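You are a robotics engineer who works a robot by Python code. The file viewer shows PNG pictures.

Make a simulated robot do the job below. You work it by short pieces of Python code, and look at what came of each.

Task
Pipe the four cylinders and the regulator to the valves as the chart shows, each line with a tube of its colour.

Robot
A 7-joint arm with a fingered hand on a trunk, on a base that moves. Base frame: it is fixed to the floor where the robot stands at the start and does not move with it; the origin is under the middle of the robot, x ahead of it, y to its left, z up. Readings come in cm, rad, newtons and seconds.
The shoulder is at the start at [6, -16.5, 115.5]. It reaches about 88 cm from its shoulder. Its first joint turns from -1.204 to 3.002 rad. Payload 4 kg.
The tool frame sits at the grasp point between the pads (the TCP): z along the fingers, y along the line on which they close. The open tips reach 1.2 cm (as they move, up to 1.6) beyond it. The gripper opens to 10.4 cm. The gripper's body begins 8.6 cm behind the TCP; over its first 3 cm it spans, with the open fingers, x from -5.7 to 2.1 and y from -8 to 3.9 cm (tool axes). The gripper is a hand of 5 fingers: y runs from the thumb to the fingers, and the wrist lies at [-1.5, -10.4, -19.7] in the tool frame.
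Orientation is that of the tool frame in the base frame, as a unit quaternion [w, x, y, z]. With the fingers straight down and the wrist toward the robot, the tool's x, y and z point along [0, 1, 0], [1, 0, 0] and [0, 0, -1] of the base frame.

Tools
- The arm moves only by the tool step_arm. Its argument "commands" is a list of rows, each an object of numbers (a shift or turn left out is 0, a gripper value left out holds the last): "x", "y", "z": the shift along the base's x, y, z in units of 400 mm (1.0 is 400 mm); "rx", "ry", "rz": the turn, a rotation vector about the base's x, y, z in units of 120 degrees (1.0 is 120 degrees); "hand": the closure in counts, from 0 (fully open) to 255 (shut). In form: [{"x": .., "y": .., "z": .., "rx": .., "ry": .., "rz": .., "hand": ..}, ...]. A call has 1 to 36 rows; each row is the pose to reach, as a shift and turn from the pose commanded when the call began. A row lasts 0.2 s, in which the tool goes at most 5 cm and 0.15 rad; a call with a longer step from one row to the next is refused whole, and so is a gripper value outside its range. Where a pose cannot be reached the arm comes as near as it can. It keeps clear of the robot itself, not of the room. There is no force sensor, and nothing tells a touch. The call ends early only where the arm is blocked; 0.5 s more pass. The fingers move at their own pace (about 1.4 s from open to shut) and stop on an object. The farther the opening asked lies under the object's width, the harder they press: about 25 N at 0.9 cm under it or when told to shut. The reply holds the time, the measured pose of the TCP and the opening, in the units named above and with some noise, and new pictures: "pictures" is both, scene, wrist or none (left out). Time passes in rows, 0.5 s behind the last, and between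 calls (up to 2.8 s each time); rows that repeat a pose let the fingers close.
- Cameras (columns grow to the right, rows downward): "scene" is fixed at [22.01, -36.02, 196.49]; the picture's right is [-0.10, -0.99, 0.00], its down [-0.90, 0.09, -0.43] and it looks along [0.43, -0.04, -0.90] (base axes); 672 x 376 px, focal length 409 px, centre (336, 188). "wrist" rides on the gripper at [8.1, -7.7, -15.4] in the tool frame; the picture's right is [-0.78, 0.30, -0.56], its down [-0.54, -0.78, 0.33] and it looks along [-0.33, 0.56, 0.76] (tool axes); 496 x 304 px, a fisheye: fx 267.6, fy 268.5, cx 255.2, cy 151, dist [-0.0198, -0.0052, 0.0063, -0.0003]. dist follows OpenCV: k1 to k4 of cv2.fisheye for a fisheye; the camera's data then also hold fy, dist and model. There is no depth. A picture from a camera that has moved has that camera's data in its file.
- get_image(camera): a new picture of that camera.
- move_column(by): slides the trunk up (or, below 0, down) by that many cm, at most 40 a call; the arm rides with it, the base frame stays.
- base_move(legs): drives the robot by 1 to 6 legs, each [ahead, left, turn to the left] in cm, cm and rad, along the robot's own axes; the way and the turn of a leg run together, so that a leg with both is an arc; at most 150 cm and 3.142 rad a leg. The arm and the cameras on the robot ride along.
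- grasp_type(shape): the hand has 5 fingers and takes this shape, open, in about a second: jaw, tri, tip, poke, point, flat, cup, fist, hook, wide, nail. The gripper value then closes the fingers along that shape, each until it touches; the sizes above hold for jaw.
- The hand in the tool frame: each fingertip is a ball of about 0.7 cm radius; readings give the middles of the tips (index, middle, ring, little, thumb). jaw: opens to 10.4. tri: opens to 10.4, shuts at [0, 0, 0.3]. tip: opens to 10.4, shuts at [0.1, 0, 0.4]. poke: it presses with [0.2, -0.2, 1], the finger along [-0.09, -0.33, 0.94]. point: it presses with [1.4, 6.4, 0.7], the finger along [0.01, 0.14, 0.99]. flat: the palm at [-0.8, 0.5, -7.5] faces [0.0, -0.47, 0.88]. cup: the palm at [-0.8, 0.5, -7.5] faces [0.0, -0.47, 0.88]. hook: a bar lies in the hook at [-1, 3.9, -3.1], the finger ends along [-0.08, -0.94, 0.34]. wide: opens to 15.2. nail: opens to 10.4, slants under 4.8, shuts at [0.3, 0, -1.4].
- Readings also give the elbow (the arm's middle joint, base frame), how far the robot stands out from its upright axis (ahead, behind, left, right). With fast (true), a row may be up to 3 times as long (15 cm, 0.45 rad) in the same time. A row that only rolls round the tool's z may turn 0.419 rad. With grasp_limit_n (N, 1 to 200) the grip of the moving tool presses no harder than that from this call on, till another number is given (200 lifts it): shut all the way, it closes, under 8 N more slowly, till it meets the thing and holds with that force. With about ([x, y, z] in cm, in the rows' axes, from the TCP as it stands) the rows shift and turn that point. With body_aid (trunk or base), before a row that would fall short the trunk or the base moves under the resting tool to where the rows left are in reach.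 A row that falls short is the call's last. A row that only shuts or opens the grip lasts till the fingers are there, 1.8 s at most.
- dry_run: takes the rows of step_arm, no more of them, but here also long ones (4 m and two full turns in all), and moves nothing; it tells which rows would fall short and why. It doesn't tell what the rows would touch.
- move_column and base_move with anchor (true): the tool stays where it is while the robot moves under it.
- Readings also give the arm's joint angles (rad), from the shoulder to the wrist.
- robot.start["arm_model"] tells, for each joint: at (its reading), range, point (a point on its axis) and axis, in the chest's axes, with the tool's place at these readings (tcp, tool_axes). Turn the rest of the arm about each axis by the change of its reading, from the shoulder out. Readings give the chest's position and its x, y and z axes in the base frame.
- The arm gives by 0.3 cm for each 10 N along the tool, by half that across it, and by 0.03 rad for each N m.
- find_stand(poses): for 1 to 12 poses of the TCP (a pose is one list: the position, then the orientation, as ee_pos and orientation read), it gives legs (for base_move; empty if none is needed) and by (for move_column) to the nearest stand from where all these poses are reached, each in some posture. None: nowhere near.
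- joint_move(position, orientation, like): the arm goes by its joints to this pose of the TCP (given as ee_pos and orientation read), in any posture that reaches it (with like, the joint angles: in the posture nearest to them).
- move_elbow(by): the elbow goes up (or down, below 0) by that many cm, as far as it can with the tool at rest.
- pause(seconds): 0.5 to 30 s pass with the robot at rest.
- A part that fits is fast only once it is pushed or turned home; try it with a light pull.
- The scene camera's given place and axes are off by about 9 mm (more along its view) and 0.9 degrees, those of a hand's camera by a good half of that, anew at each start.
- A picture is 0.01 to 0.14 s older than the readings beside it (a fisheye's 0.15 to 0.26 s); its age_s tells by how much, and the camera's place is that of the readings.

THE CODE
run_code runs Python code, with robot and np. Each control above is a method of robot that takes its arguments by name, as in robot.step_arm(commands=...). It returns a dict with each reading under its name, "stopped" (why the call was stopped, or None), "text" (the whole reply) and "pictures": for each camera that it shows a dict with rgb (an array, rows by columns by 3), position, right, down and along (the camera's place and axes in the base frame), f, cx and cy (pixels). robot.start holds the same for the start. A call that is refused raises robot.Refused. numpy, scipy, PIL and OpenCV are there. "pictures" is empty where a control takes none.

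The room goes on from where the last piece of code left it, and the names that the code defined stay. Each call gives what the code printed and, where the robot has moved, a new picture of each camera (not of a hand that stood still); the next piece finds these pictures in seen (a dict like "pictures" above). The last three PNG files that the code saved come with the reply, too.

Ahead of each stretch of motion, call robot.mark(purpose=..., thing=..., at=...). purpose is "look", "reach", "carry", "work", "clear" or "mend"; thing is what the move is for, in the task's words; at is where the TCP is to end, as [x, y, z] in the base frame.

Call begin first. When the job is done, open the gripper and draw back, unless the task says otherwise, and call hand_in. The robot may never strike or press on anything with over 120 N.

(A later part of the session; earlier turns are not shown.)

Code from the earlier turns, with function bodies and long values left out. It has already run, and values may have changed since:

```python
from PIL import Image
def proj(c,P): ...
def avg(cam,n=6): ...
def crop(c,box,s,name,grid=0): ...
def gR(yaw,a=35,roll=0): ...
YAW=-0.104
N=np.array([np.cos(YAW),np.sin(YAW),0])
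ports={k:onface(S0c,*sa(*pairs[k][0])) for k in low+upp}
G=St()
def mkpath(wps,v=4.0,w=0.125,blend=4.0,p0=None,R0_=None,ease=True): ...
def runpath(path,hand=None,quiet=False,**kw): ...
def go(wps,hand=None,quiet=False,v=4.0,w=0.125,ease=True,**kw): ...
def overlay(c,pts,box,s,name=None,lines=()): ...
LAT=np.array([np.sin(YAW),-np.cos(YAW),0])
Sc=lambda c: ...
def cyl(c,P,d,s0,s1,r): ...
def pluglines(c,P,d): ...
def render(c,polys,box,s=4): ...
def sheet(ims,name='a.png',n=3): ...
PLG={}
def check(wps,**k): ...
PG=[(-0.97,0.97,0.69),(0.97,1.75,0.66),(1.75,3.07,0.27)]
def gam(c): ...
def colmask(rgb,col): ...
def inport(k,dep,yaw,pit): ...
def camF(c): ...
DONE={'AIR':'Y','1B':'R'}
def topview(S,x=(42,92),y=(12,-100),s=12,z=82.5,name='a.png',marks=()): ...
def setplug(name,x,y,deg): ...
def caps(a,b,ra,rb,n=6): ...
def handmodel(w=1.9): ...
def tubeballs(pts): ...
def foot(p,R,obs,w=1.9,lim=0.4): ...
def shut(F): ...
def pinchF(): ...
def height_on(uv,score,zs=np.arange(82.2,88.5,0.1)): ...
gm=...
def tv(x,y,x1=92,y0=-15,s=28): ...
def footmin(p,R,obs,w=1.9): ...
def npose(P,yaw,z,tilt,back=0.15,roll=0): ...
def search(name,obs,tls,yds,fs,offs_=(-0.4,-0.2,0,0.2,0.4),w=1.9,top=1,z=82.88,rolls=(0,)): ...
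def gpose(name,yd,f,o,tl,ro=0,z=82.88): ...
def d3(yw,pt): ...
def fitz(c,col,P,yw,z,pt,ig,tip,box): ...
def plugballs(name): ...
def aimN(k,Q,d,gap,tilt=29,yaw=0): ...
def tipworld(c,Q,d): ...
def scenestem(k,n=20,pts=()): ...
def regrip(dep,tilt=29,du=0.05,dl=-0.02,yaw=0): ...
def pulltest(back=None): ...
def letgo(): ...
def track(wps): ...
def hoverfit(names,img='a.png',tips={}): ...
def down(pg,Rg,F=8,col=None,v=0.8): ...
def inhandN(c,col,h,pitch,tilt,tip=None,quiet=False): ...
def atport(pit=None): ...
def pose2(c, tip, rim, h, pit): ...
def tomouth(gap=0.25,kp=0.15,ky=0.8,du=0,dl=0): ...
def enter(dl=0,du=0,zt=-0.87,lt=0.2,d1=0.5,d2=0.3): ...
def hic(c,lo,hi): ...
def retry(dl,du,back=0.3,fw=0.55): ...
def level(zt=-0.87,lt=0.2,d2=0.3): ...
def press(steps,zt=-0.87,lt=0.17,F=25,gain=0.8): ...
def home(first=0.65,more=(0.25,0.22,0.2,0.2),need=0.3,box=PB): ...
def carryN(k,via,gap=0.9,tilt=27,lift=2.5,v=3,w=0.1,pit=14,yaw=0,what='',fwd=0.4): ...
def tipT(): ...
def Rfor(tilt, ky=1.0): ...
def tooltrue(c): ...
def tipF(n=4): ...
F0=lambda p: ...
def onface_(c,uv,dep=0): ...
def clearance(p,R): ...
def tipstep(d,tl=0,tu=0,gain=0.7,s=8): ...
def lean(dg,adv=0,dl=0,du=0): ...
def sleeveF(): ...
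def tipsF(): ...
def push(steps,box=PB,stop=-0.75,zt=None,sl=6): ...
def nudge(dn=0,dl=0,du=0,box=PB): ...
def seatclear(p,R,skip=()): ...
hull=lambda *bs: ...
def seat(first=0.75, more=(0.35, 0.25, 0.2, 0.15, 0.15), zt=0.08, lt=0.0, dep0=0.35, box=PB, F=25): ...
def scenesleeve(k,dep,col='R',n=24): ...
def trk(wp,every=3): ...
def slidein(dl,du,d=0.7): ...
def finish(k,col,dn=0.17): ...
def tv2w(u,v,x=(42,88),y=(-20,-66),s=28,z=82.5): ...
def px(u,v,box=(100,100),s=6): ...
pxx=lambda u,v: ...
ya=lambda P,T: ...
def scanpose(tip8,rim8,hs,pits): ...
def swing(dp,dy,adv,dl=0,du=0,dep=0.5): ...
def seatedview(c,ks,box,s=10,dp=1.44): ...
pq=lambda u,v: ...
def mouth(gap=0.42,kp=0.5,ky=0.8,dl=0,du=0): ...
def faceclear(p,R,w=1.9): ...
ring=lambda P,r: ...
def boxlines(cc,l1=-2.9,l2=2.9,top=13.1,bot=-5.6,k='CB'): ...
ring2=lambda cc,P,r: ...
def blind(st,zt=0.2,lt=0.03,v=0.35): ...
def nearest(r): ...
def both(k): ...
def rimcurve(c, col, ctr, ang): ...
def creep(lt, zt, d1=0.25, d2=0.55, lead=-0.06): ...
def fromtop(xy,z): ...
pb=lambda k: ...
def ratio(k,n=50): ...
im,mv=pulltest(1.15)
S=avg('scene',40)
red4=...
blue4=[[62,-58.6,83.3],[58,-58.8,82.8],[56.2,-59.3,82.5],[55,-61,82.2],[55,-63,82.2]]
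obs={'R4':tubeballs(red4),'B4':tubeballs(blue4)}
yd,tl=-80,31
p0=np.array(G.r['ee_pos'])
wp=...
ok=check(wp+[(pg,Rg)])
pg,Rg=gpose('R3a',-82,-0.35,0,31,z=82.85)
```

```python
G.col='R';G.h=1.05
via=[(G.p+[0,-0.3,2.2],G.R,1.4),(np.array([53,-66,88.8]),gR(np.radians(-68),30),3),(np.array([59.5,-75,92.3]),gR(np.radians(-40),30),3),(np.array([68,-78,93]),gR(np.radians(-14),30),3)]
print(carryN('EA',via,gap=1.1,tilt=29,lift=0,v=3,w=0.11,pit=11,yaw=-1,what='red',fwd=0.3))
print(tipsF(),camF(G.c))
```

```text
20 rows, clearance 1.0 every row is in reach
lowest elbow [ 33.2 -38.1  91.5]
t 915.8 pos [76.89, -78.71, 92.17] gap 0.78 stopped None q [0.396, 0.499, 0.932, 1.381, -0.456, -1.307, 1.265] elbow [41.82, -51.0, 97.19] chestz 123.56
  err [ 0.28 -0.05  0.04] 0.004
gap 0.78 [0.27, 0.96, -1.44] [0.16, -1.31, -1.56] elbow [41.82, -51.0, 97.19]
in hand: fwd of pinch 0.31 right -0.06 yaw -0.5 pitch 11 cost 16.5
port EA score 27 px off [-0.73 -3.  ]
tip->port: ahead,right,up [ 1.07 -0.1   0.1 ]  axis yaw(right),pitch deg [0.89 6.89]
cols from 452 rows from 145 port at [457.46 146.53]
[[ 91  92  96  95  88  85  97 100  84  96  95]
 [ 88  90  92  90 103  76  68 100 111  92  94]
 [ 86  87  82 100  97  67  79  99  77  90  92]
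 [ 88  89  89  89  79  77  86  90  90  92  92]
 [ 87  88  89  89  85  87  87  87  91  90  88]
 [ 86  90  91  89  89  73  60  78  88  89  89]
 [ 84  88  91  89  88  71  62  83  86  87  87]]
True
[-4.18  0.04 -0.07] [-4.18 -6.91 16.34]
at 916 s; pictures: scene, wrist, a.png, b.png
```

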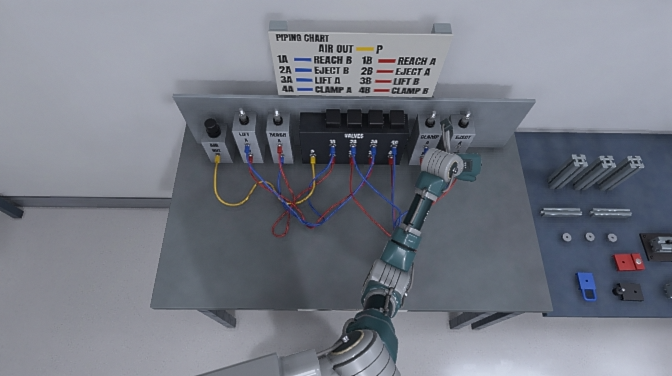

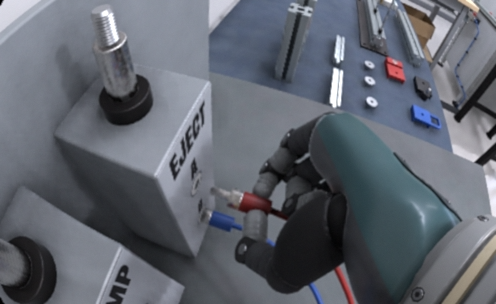

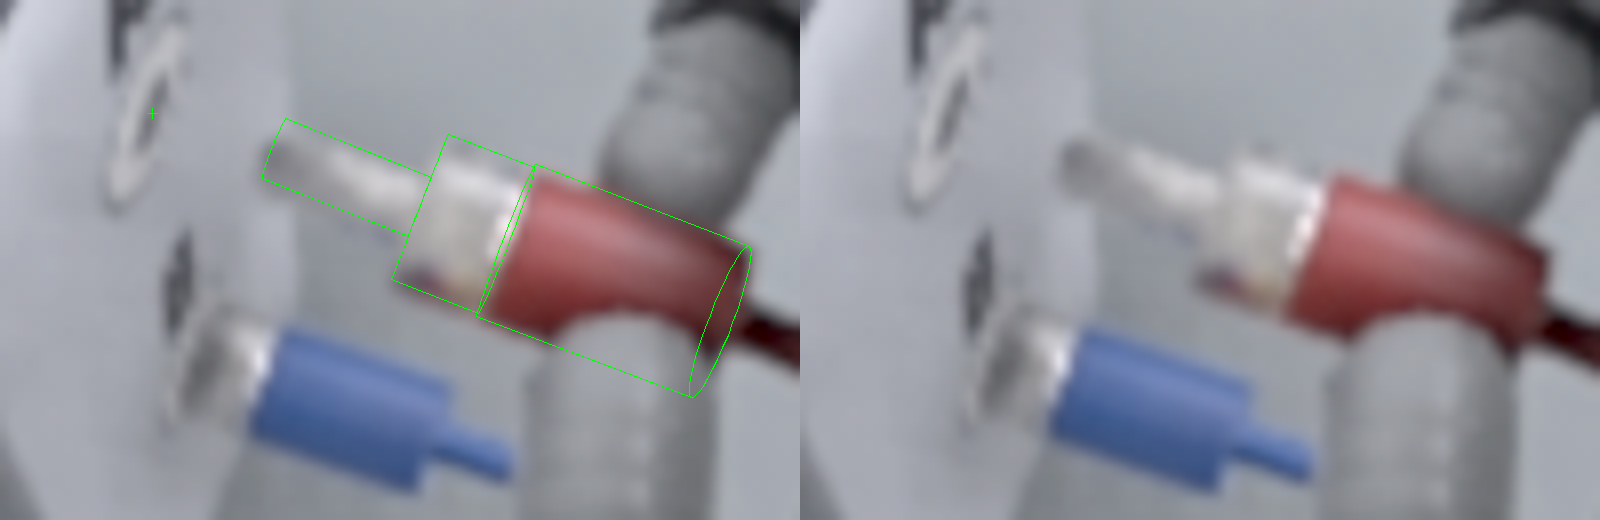

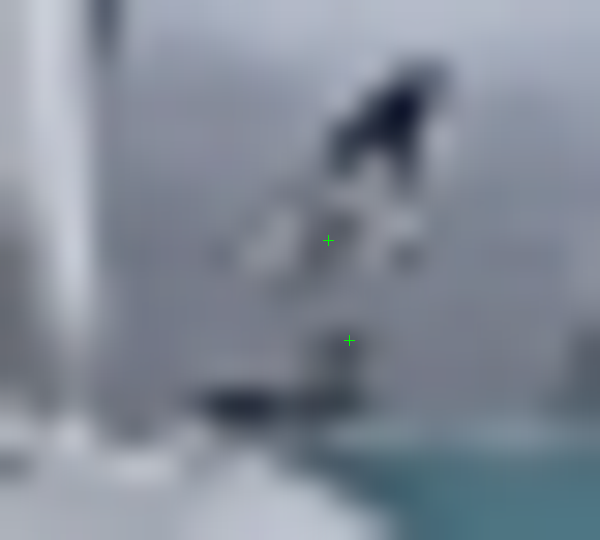

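```python
S=avg('scene',40)
scanpose((259,157),(510,247),[1.05,1.25],[2,6,10,14])
print(rimcurve(G.c,'R',(241,200),0.35)[:2]);ratio('EA')
```

```text
1.05 2 fwd of pinch 0.32 right -0.06 yaw 1.0 res [ 0.8  0.4 -0.8 -0.3]
    scene tip px(30x) [343. 363.] rel [-1.04  0.18 -0.58]
1.05 6 fwd of pinch 0.3 right -0.06 yaw -0.6 res [ 0.5  0.2 -0.5 -0.2]
    scene tip px(30x) [340. 354.] rel [-1.06  0.09 -0.36]
1.05 10 fwd of pinch 0.28 right -0.06 yaw -2.2 res [ 0.3  0.1 -0.3 -0.1]
    scene tip px(30x) [338. 345.] rel [-1.09 -0.   -0.15]
1.05 14 fwd of pinch 0.28 right -0.07 yaw -4.0 res [ 0.2  0.1 -0.2 -0.1]
    scene tip px(30x) [335. 336.] rel [-1.12 -0.1   0.06]
1.25 2 fwd of pinch 0.28 right -0.14 yaw 1.0 res [ 0.6  0.3 -0.6 -0.2]
    scene tip px(30x) [340. 355.] rel [-1.06  0.09 -0.38]
1.25 6 fwd of pinch 0.25 right -0.15 yaw -0.6 res [ 0.3  0.1 -0.3 -0.1]
    scene tip px(30x) [338. 345.] rel [-1.09 -0.   -0.16]
1.25 10 fwd of pinch 0.24 right -0.15 yaw -2.2 res [ 0.1  0.  -0.1 -0. ]
    scene tip px(30x) [335. 336.] rel [-1.12 -0.09  0.05]
1.25 14 fwd of pinch 0.24 right -0.15 yaw -4.0 res [-0. -0.  0.  0.]
    scene tip px(30x) [332. 328.] rel [-1.15 -0.18  0.26]
(np.float64(0.84), np.float64(-0.5))
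rows from 144 cols from 453 scale 0.71
[[ 98  99 100 102  91  61  89  61 105]
 [ 93  96  95  89  85  97  99  84  96]
 [ 91  92  90 103  76  68 100 111  91]
 [ 88  82 101  97  67  78 100  77  89]
 [ 89  89  89  79  77  86  90  90  92]
 [ 88  89  89  86  88  87  87  91  90]
 [ 90  91  89  89  73  60  78  88  88]
 [ 88  91  89  88  70  62  84  86  87]]
[[  0   1   2   3  -1  -3   1  -1   1]
 [ -6  -2  -2  -1  -6  -6  -4  -3  -3]
 [ -8  -5  -3  -1  -2  -3  -7   0  -2]
 [-10 -12  -7  -7  -4  -5  -7  -5  -7]
 [ -9  -8  -7  -9  -8  -7  -8  -7  -7]
 [ -9  -8  -9 -12 -11 -12 -11  -8  -9]
 [ -9  -9 -11 -10 -26 -39 -20 -10 -10]
 [-15 -13 -15 -13 -28 -36 -14 -13 -12]]
at 916 s; pictures: none, as the robot has not moved
```

```python
G.pit=8;G.h=1.08;G.Q,G.d=pose2(G.c,*G.tr,G.h,G.pit)
mouth(gap=0.4,kp=0.3,ky=0.8,dl=0.0,du=0.0);print(camF(G.c));ratio('EA')
```

```text
fwd of pinch 0.28 right -0.08 yaw -1.4 res [ 0.4  0.2 -0.4 -0.1]
tip->port: ahead,right,up [ 1.08 -0.03  0.23]  axis yaw(right),pitch deg [-0.01  3.9 ]
gap 0.78 err [ 0.2   0.04 -0.02] shift [-0.11 -0.06 -0.48] tcpF [-3.13  0.18 -1.18] depth -0.3
cols from 452 rows from 145 port at [457.46 146.53]
[[ 85  88  90  87  79  80  93  94  79  88  90]
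 [ 84  87  86  82  94  66  61  97 103  85  90]
 [ 81  82  81  96  92  41  57  94  74  87  89]
 [102  86  84  79  76  31  54  81  87  91  91]
 [152 130 117  76  63  55  71  81  94  92  92]
 [123 124 134 141 110  75  65  70  72  76  82]
 [119 129 136 143 146 135  90  67  67  72  76]]
port EA score 20 px off [ 1.64 -2.92]
tip->port: ahead,right,up [ 0.41  0.11 -0.08]  axis yaw(right),pitch deg [-0.41  2.59]
[-3.55  0.02  0.18]
[-3.33 -6.93 16.73]
rows from 144 cols from 453 scale 0.64
[[ 89  90  90  89  83  57  81  55  96]
 [ 88  89  87  79  80  94  94  78  88]
 [ 87  86  82  93  65  61  97 103  85]
 [ 81  81  96  91  41  57  93  74  87]
 [ 85  84  80  76  31  54  81  88  92]
 [130 117  76  63  55  71  81  94  92]
 [124 134 141 110  76  65  70  73  76]
 [129 136 142 145 134  90  67  67  72]]
[[  0   1   1   0   0   0   1   0   2]
 [ -1   0  -1  -2  -2   0   0   0  -1]
 [ -2  -1  -1  -1  -5  -3   1   3   1]
 [ -7  -3  -1  -2 -23 -18  -3   0   0]
 [ -3  -4  -7  -4 -46 -30  -8   1   2]
 [ 41  29 -13 -25 -34 -19  -9   5   3]
 [ 34  44  51  21 -13 -24 -19 -16 -13]
 [ 36  42  49  53  45   1 -22 -23 -17]]
at 918 s; pictures: scene, wrist, a.png, b.png
```

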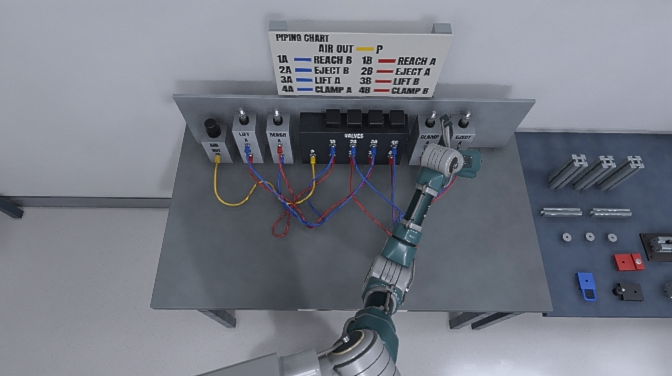

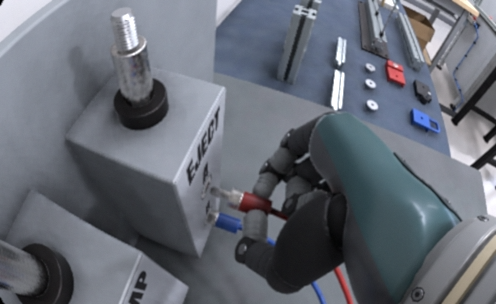

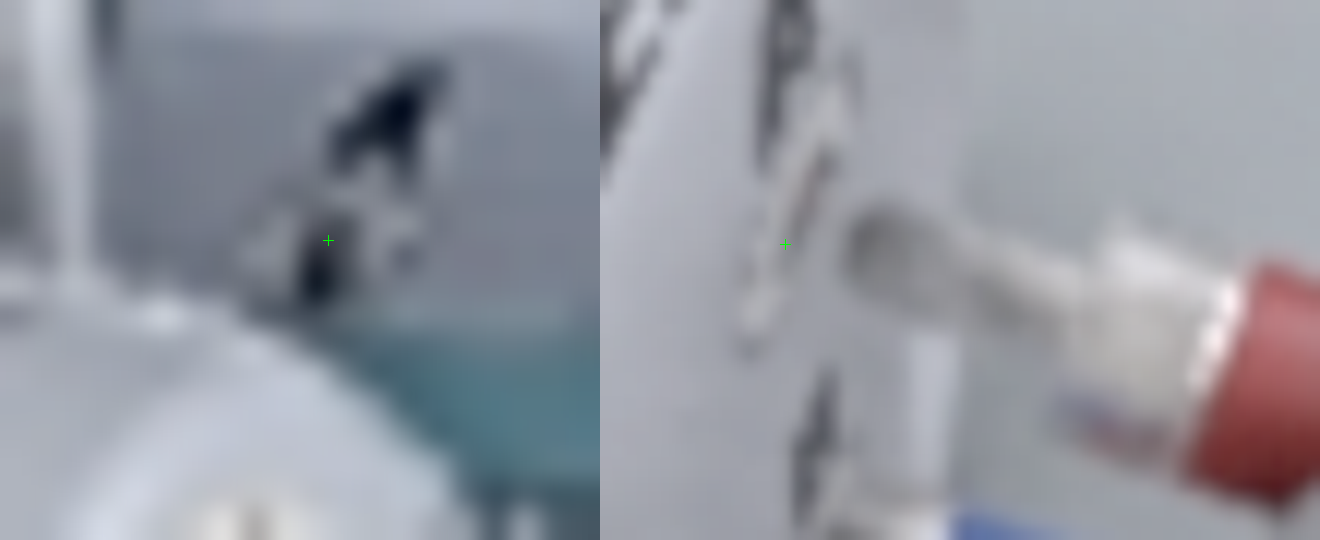

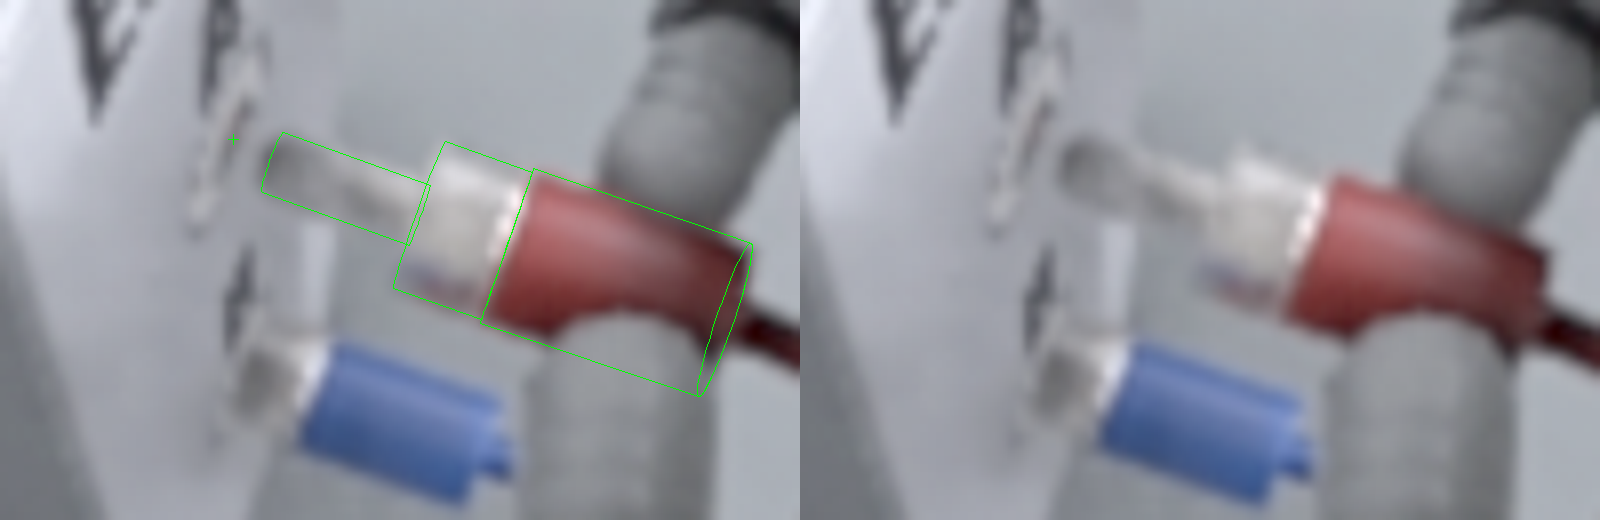

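```python
creep(0.12,0.16,d1=0.2,d2=0.7,lead=-0.02)
```

```text
at the mouth [-3.37 -0.02  0.03]
gap 0.78 err [ 0.09 -0.   -0.07] shift [ 0.73  0.46 -1.21] tcpF [-2.34  0.31 -1.15] depth 0.42
tips [-2.77  0.15  0.21] advance 0.86 [0.22, 1.02, -1.34] [0.13, -1.35, -1.63]
at 920 s; pictures: scene, wrist, a.png, b.png
```

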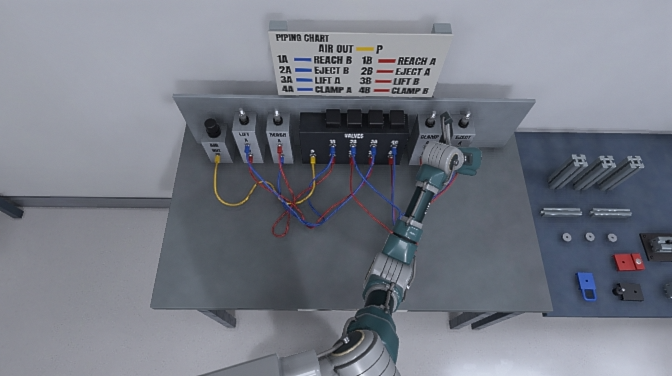

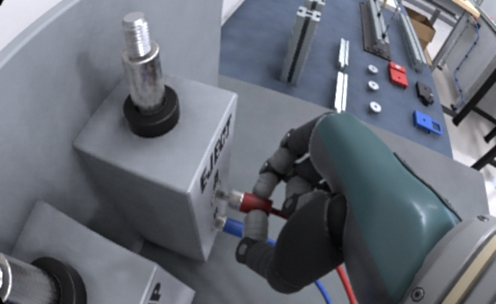

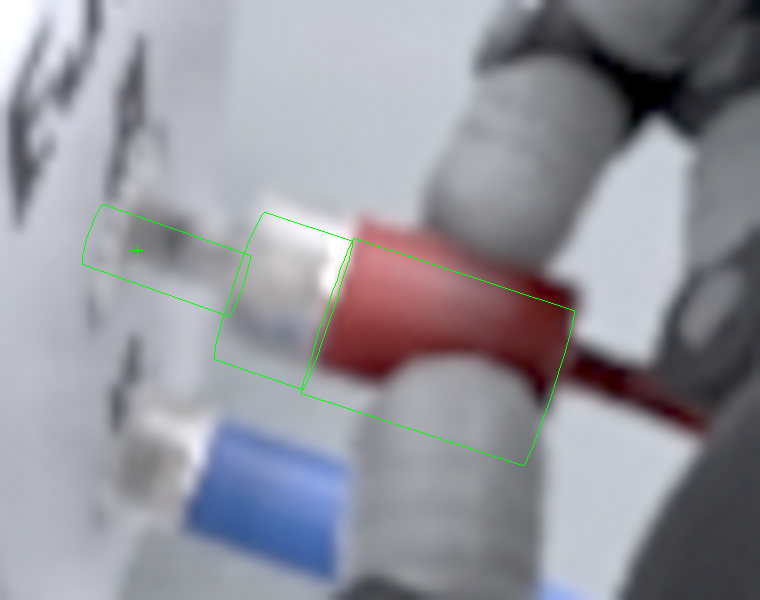

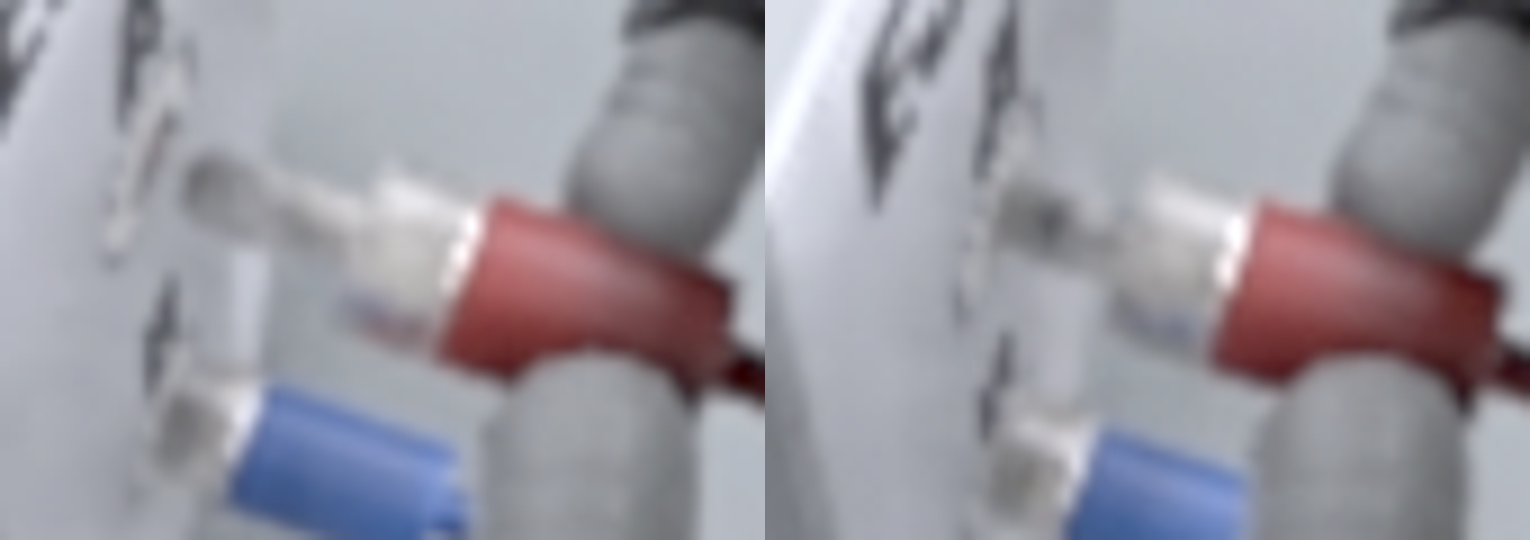

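```python
ims=seat(first=0.9,more=(0.4,0.25,0.2),zt=0.27,lt=0.13,dep0=0.43)
```

```text
gap 0.67 err [-0.26  0.07 -0.16] shift [ 1.3   0.47 -0.19] tcpF [-1.79  0.38 -1.2 ] depth 0.93
   depth 0.87 tips [-2.21  0.22  0.16]
gap 0.67 err [-0.51  0.13 -0.25] shift [2.2  0.54 0.09] tcpF [-1.64  0.38 -1.22] depth 1.02
   depth 1.06 tips [-2.06  0.23  0.14]
gap 0.67 err [-0.49  0.09 -0.34] shift [2.11 0.38 1.43] tcpF [-1.37  0.29 -1.23] depth 1.3
   depth 1.38 tips [-1.79  0.13  0.13]
at 925 s; pictures: scene, wrist, a.png
```

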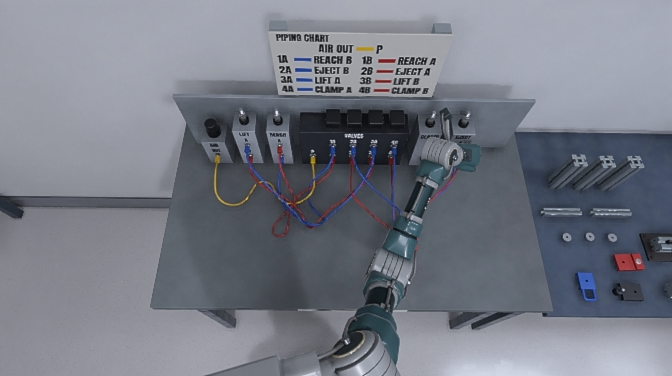

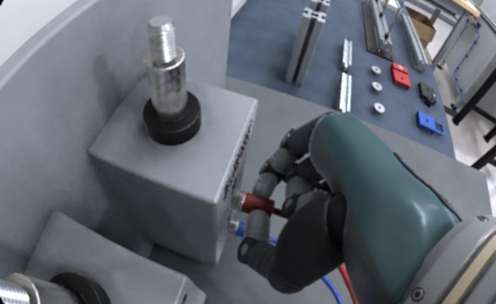

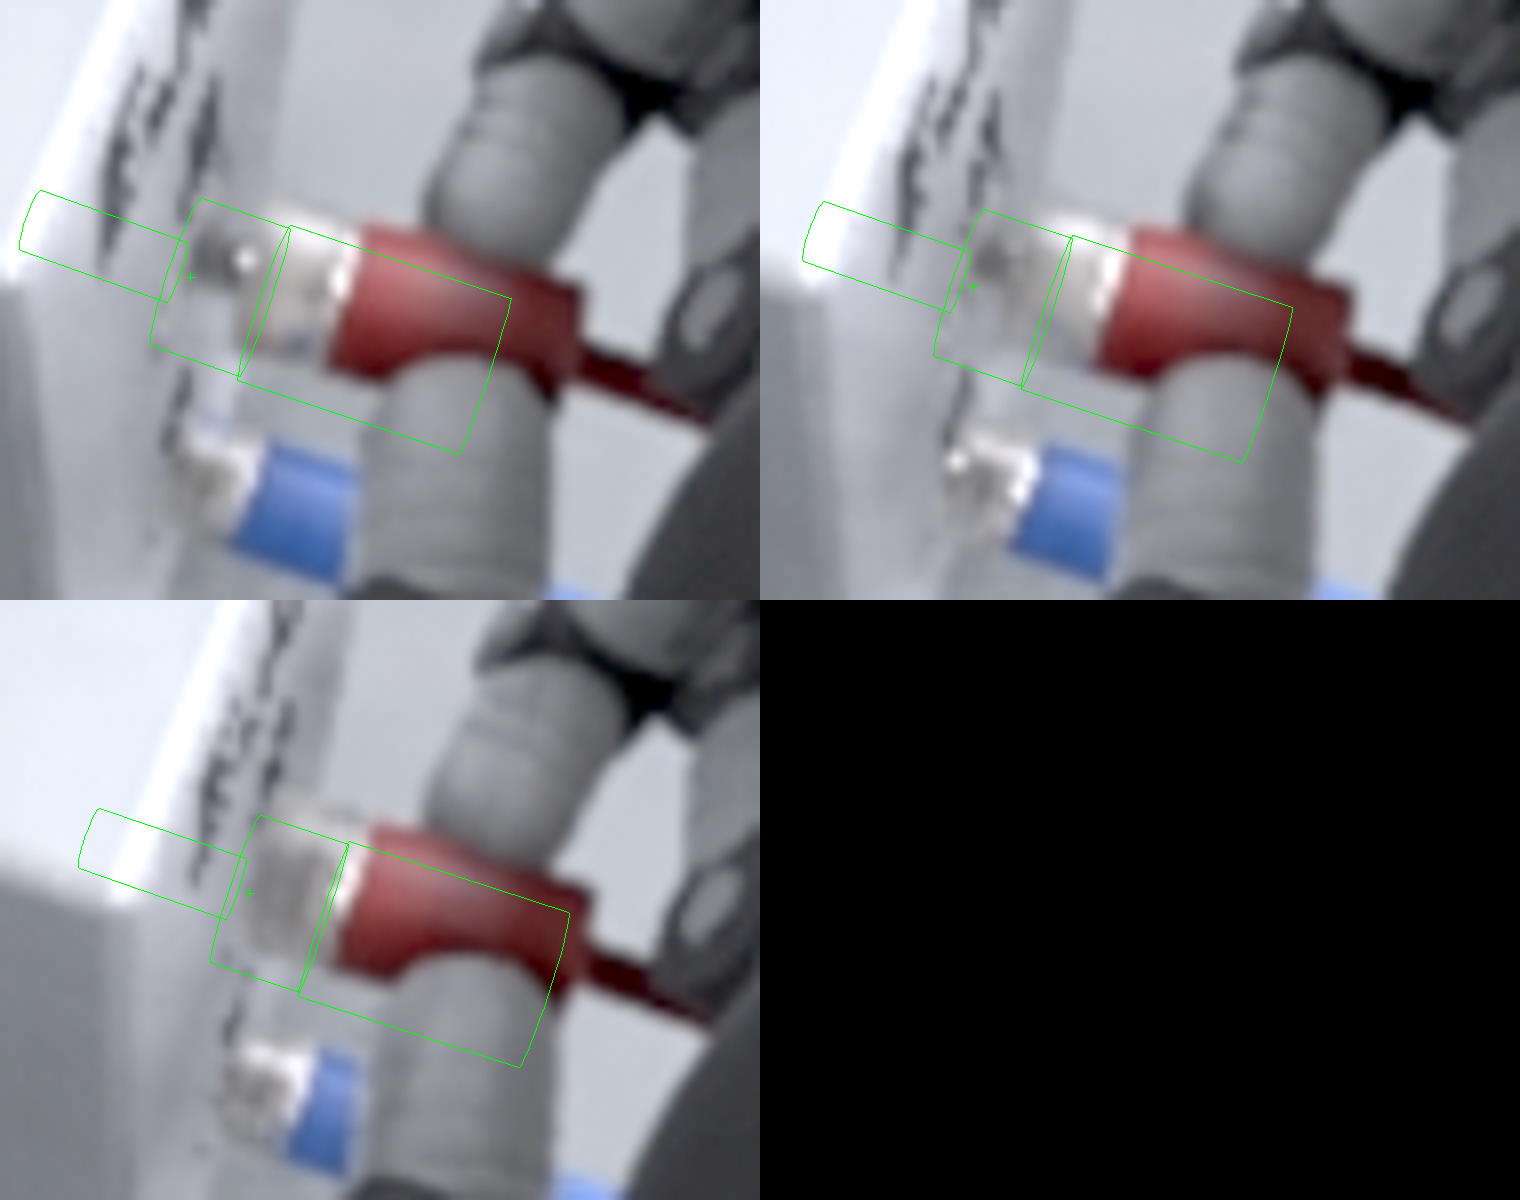

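```python
ims=[nudge(dn=0.25,du=0.05)];a=seatedview(G.c,['EA','EB'],(200,165,295,240),8)
im,mv=pulltest(-G.e[0]+0.62);b=seatedview(G.c,['EA','EB'],(200,165,295,240),8);print(tipsF())
sheet([a,b],n=2)
if mv>-0.25 and G.e[0]>0.2:DONE['EA']='R'
print(DONE,len(DONE))
```

```text
gap 0.69 err [-0.72  0.1  -0.37] shift [2.25 0.45 0.96] tcpF [-1.35  0.3  -1.21] depth 1.31
   advance 1.12 tips [-1.77  0.14  0.15] [0.28, 0.94, -1.27] [0.11, -1.19, -1.62]
gap 0.52 err [ 0.46 -0.09 -0.29] shift [-1.16 -1.23  2.28] tcpF [-1.51  0.11 -1.13] depth 1.4
plug moved under the pull -0.16
[-1.93 -0.05  0.23]
{'AIR': 'Y', '1B': 'R', 'P': 'Y', 'RB': 'B', '1A': 'B', 'RA': 'R', '3B': 'R', 'LB': 'R', 'LA': 'B', '3A': 'B', '4B': 'R', 'CB': 'R', '4A': 'B', 'CA': 'B', '2B': 'R', 'EB': 'B', '2A': 'B', 'EA': 'R'} 18
at 928 s; pictures: scene, wrist, a.png
```

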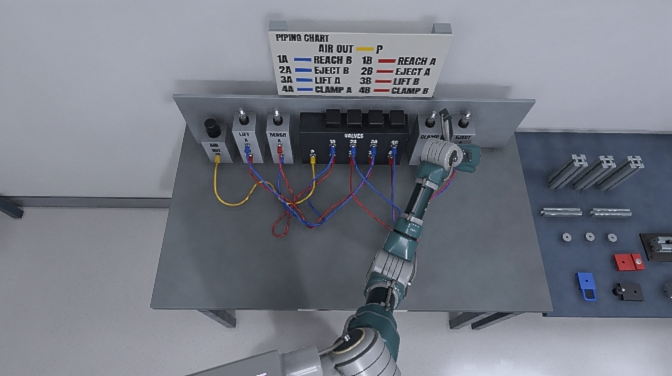

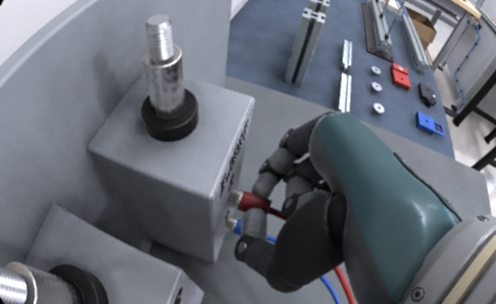

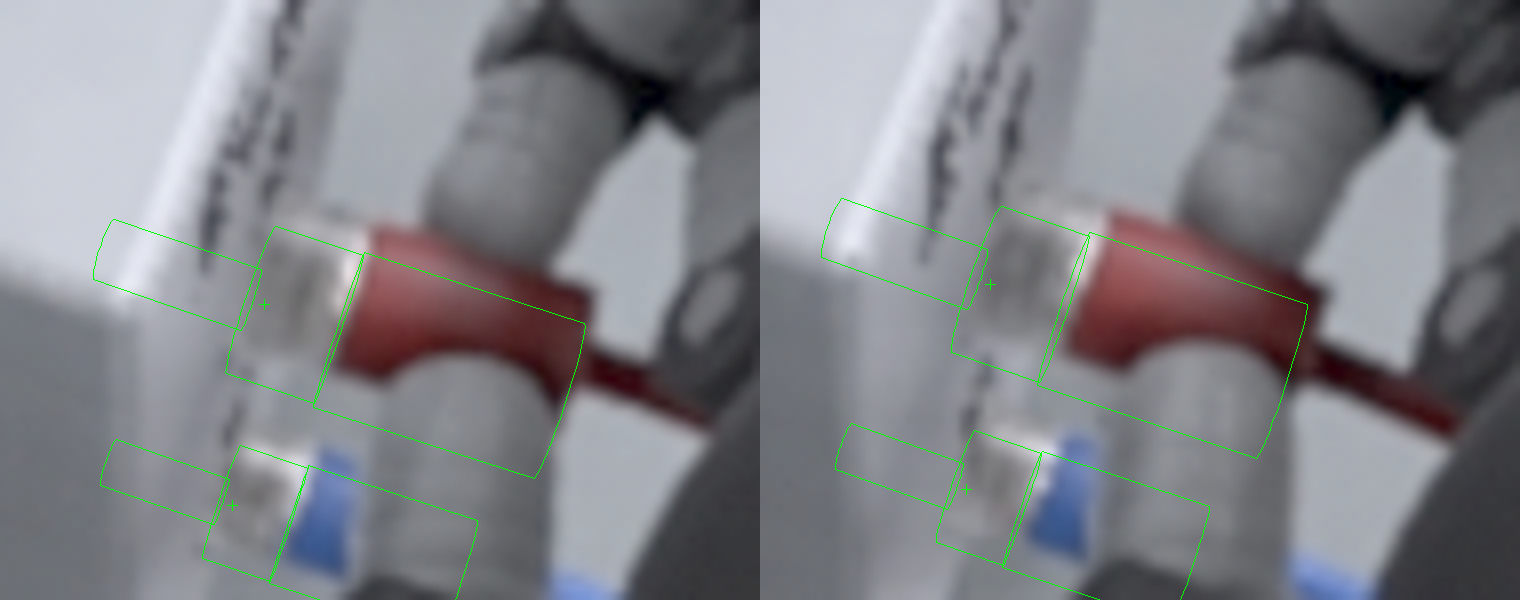

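```python
p0=np.array(G.r['ee_pos'])
pe=np.array([56,-76,104.]);Re=gR(YAW+0.45,38)
wp=[(p0+[0,0,2.4]-1.6*N,G.R,1.4),(p0+[0,0,5]-7*N,G.R,3),(pe,Re,3.5)]
ok=check(wp);trk(wp,3)
if ok:
    letgo()
    robot.mark(purpose='clear',thing='piped valves and cylinders',at=pe.tolist())
    go(wp[:2],quiet=True) if False else None
    path=mkpath(wp);n=len(path)
    runpath(path,hand=[200]*4+list(np.linspace(200,0,n-4).round()))
    S=avg('scene',50);c=avg('wrist',10)
    Image.fromarray(np.array(crop(gam(S),(190,105,490,265),5,None))).save('a.png')
    Image.fromarray(gm(c,220)['rgb']).resize((1488,912),Image.LANCZOS).save('b.png')
```

```text
11 rows, clearance 1.5 every row is in reach
0 [ 0.45  0.55  0.88  1.29 -0.46 -1.31  1.28] [ 43.1 -51.5  98.9] 0.0
3 [ 0.38  0.51  0.94  1.52 -0.43 -1.46  1.18] [ 41.3 -51.3  97.5] 0.0
6 [ 0.21  0.43  1.17  1.91 -0.13 -1.57  0.89] [ 35.9 -51.4  94.4] 0.0
9 [ 0.09  0.4   1.49  2.14  0.31 -1.72  0.61] [ 31.9 -52.5  93.2] 0.0
10 [ 0.08  0.4   1.53  2.16  0.36 -1.74  0.58] [ 31.6 -52.7  93.2] 0.0
t 931.1 pos [55.98, -76.17, 104.05] gap 9.11 stopped None q [0.087, 0.396, 1.536, 2.166, 0.356, -1.749, 0.571] elbow [31.52, -52.83, 93.19] chestz 123.65
  err [-0.02 -0.17  0.05] 0.007
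at 931 s; pictures: scene, wrist, a.png, b.png
```

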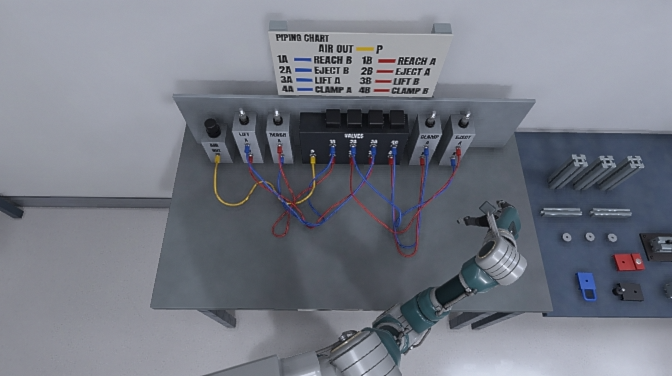

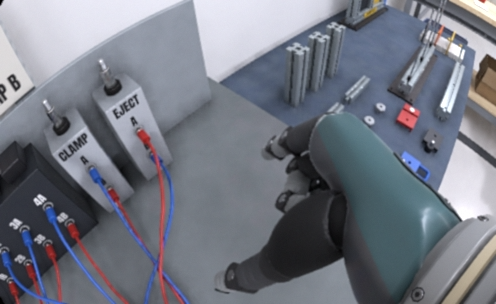

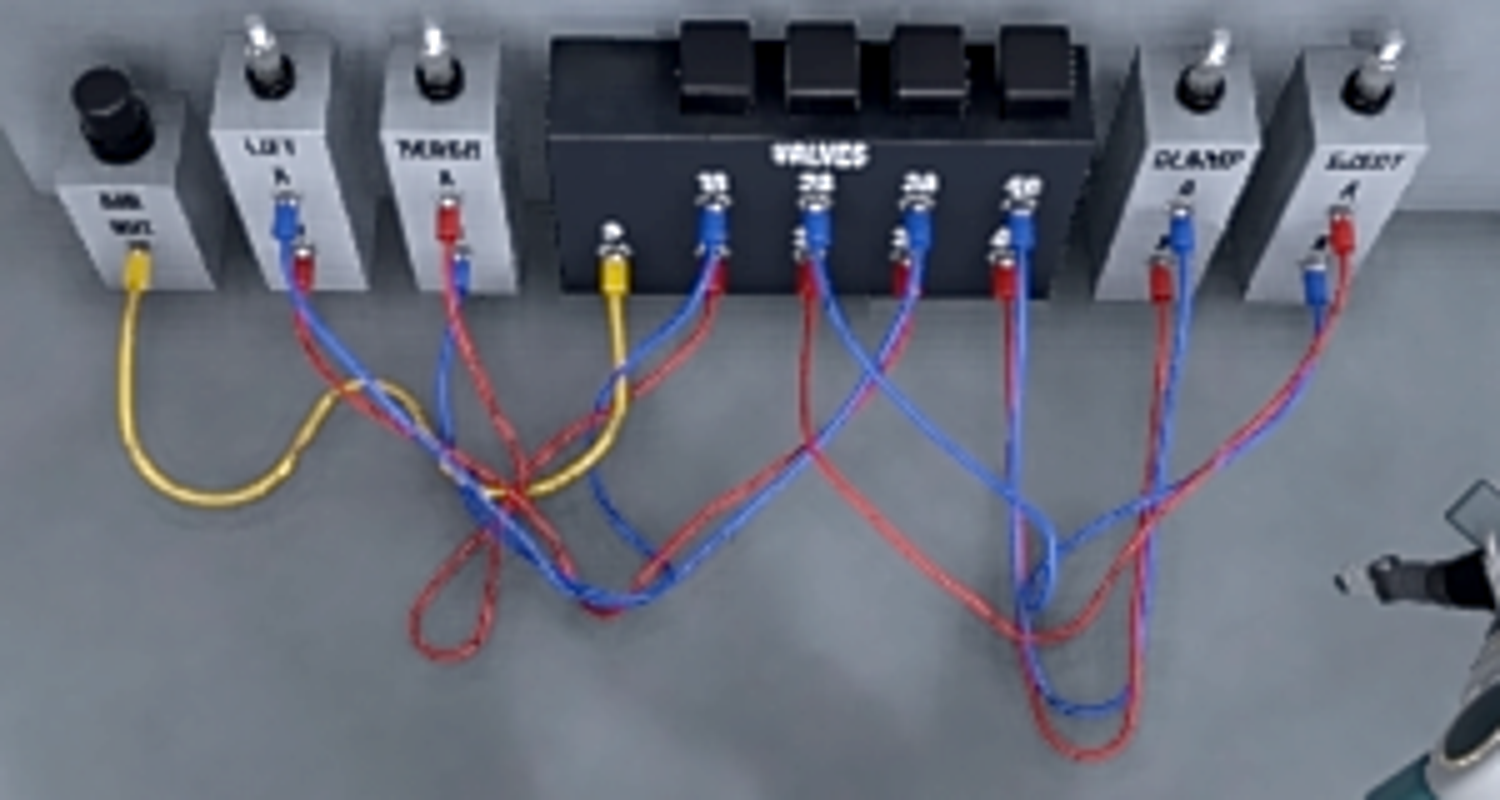

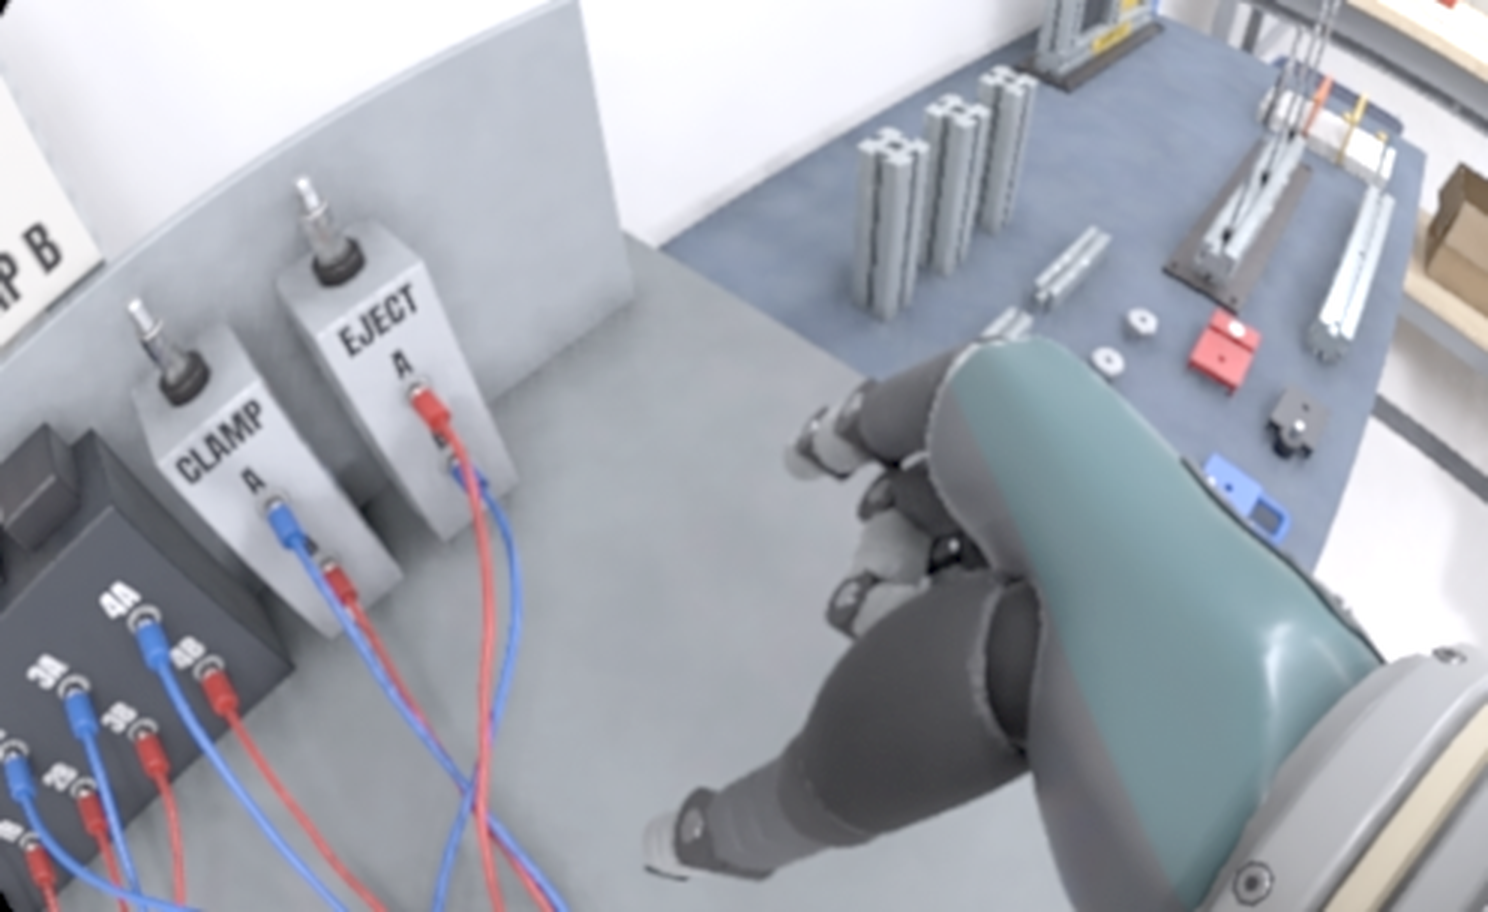

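```python
S=avg('scene',60);sc_=Sc(S)
def depthscene(k,col):
    # place of the coloured sleeve along the port's axis, by fitting its outline
    uv=proj(sc_,ports[k]-1.6*N);box=np.array([int(uv[0])-5,int(uv[1])-7,int(uv[0])+6,int(uv[1])+8])
    m=colmask(S['rgb'][box[1]:box[3],box[0]:box[2]],col);m=np.clip(m/np.percentile(m,95),0,1);best=[]
    for dp in np.arange(0.5,2.0,0.05):
        r=min((((render(sc_,[cyl(sc_,inport(k,dp,0,0)[0]+dl*LAT,N,*PG[0]),cyl(sc_,inport(k,dp,0,0)[0]+dl*LAT,N,-3,-0.9,0.2)],box)-m)**2).sum()) for dl in (-0.2,-0.1,0,0.1,0.2));best.append((r,dp))
    return round(min(best)[1],2)
print({k:depthscene(k,v) for k,v in DONE.items()})
ls=[]
for k in DONE:ls+=pluglines(sc_,*inport(k,1.44,0,0))[:1]
Image.fromarray(np.vstack([np.array(overlay(gam(S),[],b,11,None,ls)) for b in ((205,138,345,172),(338,138,478,172))])).save('a.png')
Image.fromarray(np.array(crop(gam(S),(262,18,462,102),7,None))).save('b.png')
s0=robot.start['pictures']['scene']['rgb']
Image.fromarray(np.vstack([s0,S['rgb'].astype(np.uint8)])).resize((1008,1128),Image.LANCZOS).save('c.png')
print(G.r['finger_gap'], G.r['ee_pos'])
```

```text
{'AIR': np.float64(1.2), '1B': np.float64(0.7), 'P': np.float64(1.05), 'RB': np.float64(1.25), '1A': np.float64(1.25), 'RA': np.float64(1.2), '3B': np.float64(1.4), 'LB': np.float64(1.25), 'LA': np.float64(1.25), '3A': np.float64(1.25), '4B': np.float64(1.2), 'CB': np.float64(1.2), '4A': np.float64(1.2), 'CA': np.float64(1.15), '2B': np.float64(0.95), 'EB': np.float64(1.15), '2A': np.float64(1.2), 'EA': np.float64(1.15)}
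9.11 [55.98, -76.17, 104.05]
at 931 s; pictures: a.png, b.png, c.png
```

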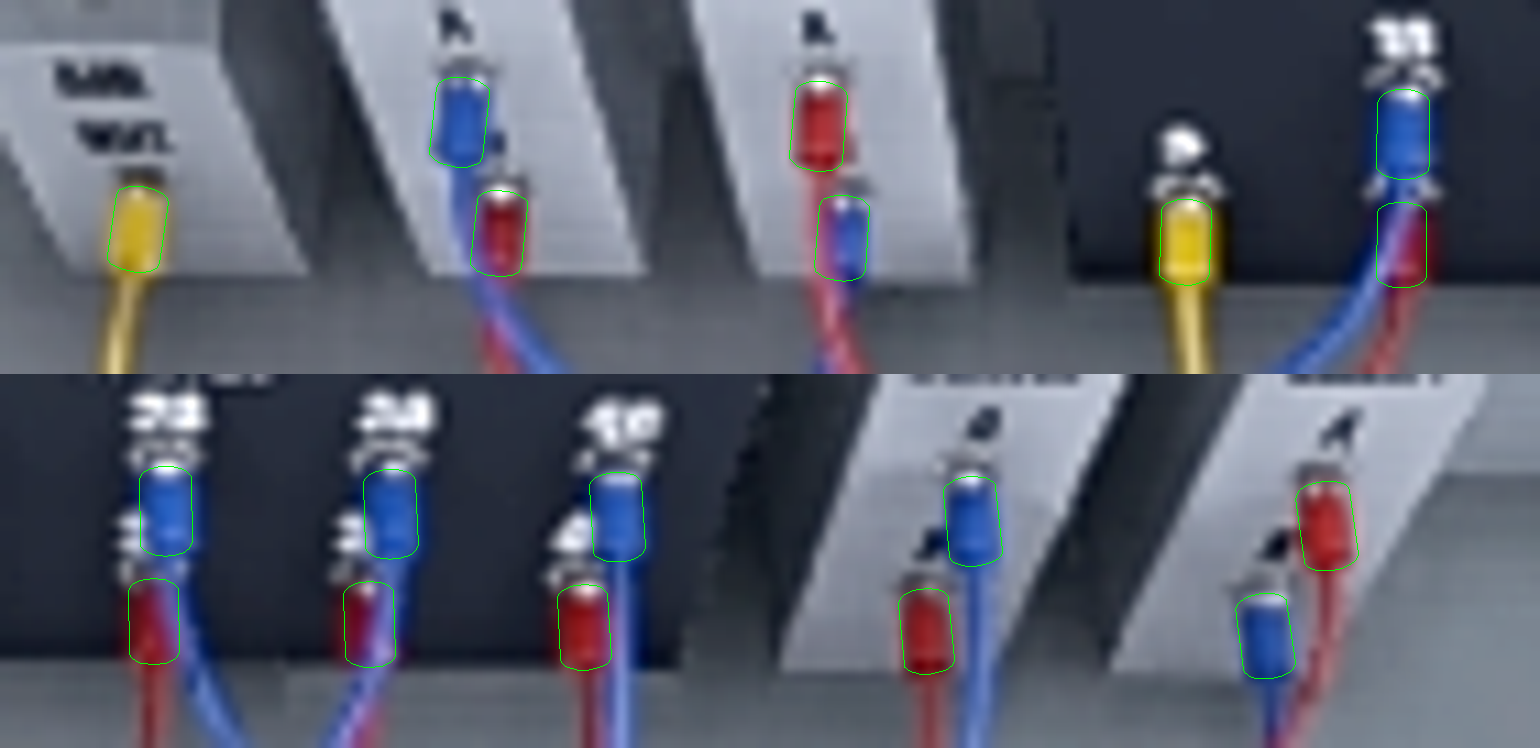

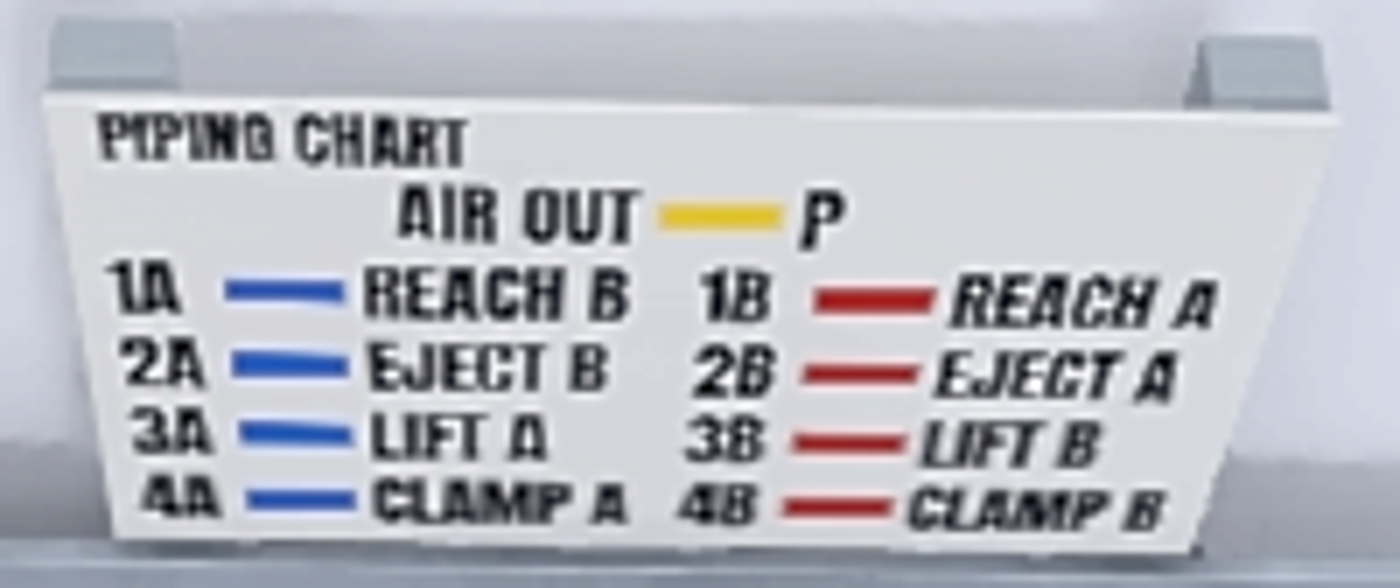

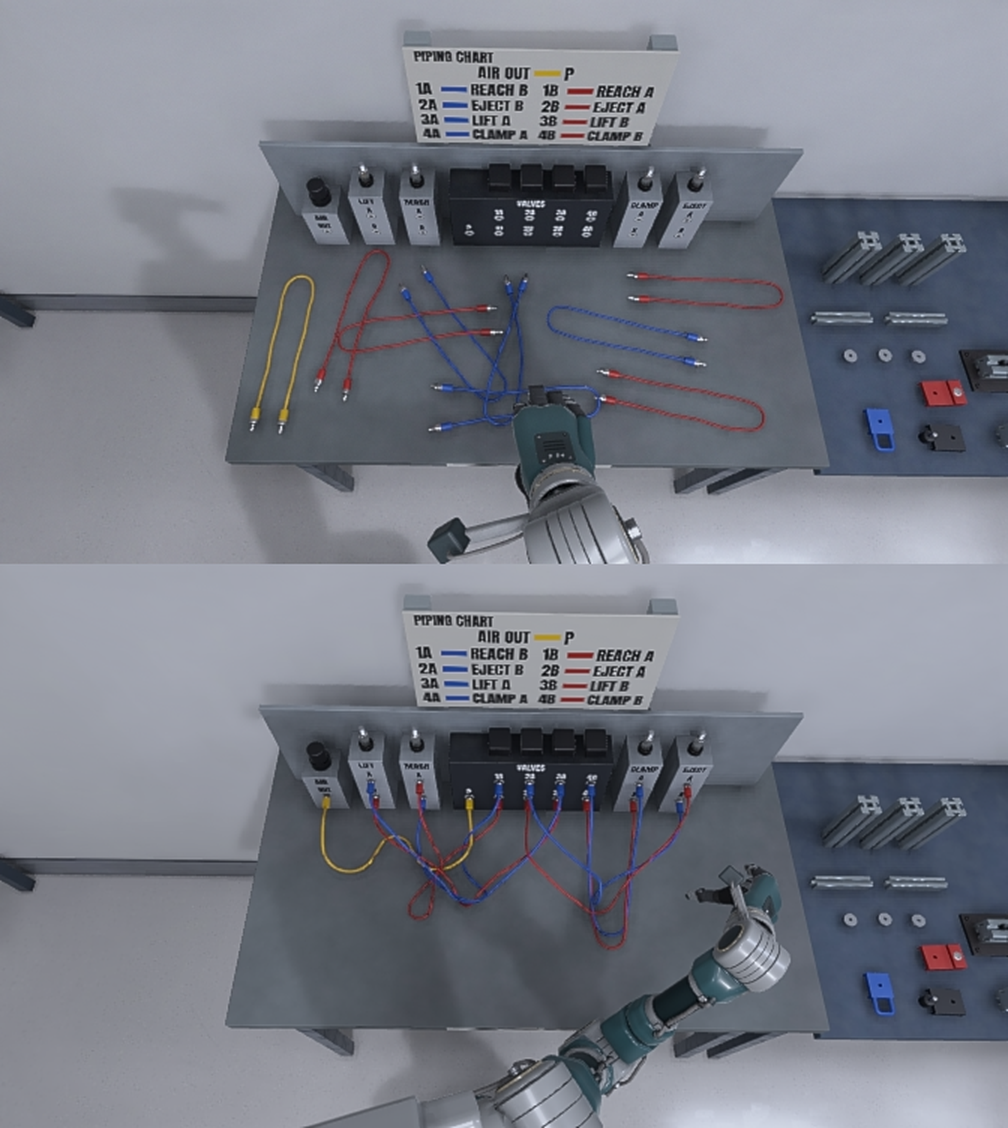

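Request:
hand_in()

```text
Handed in.
```

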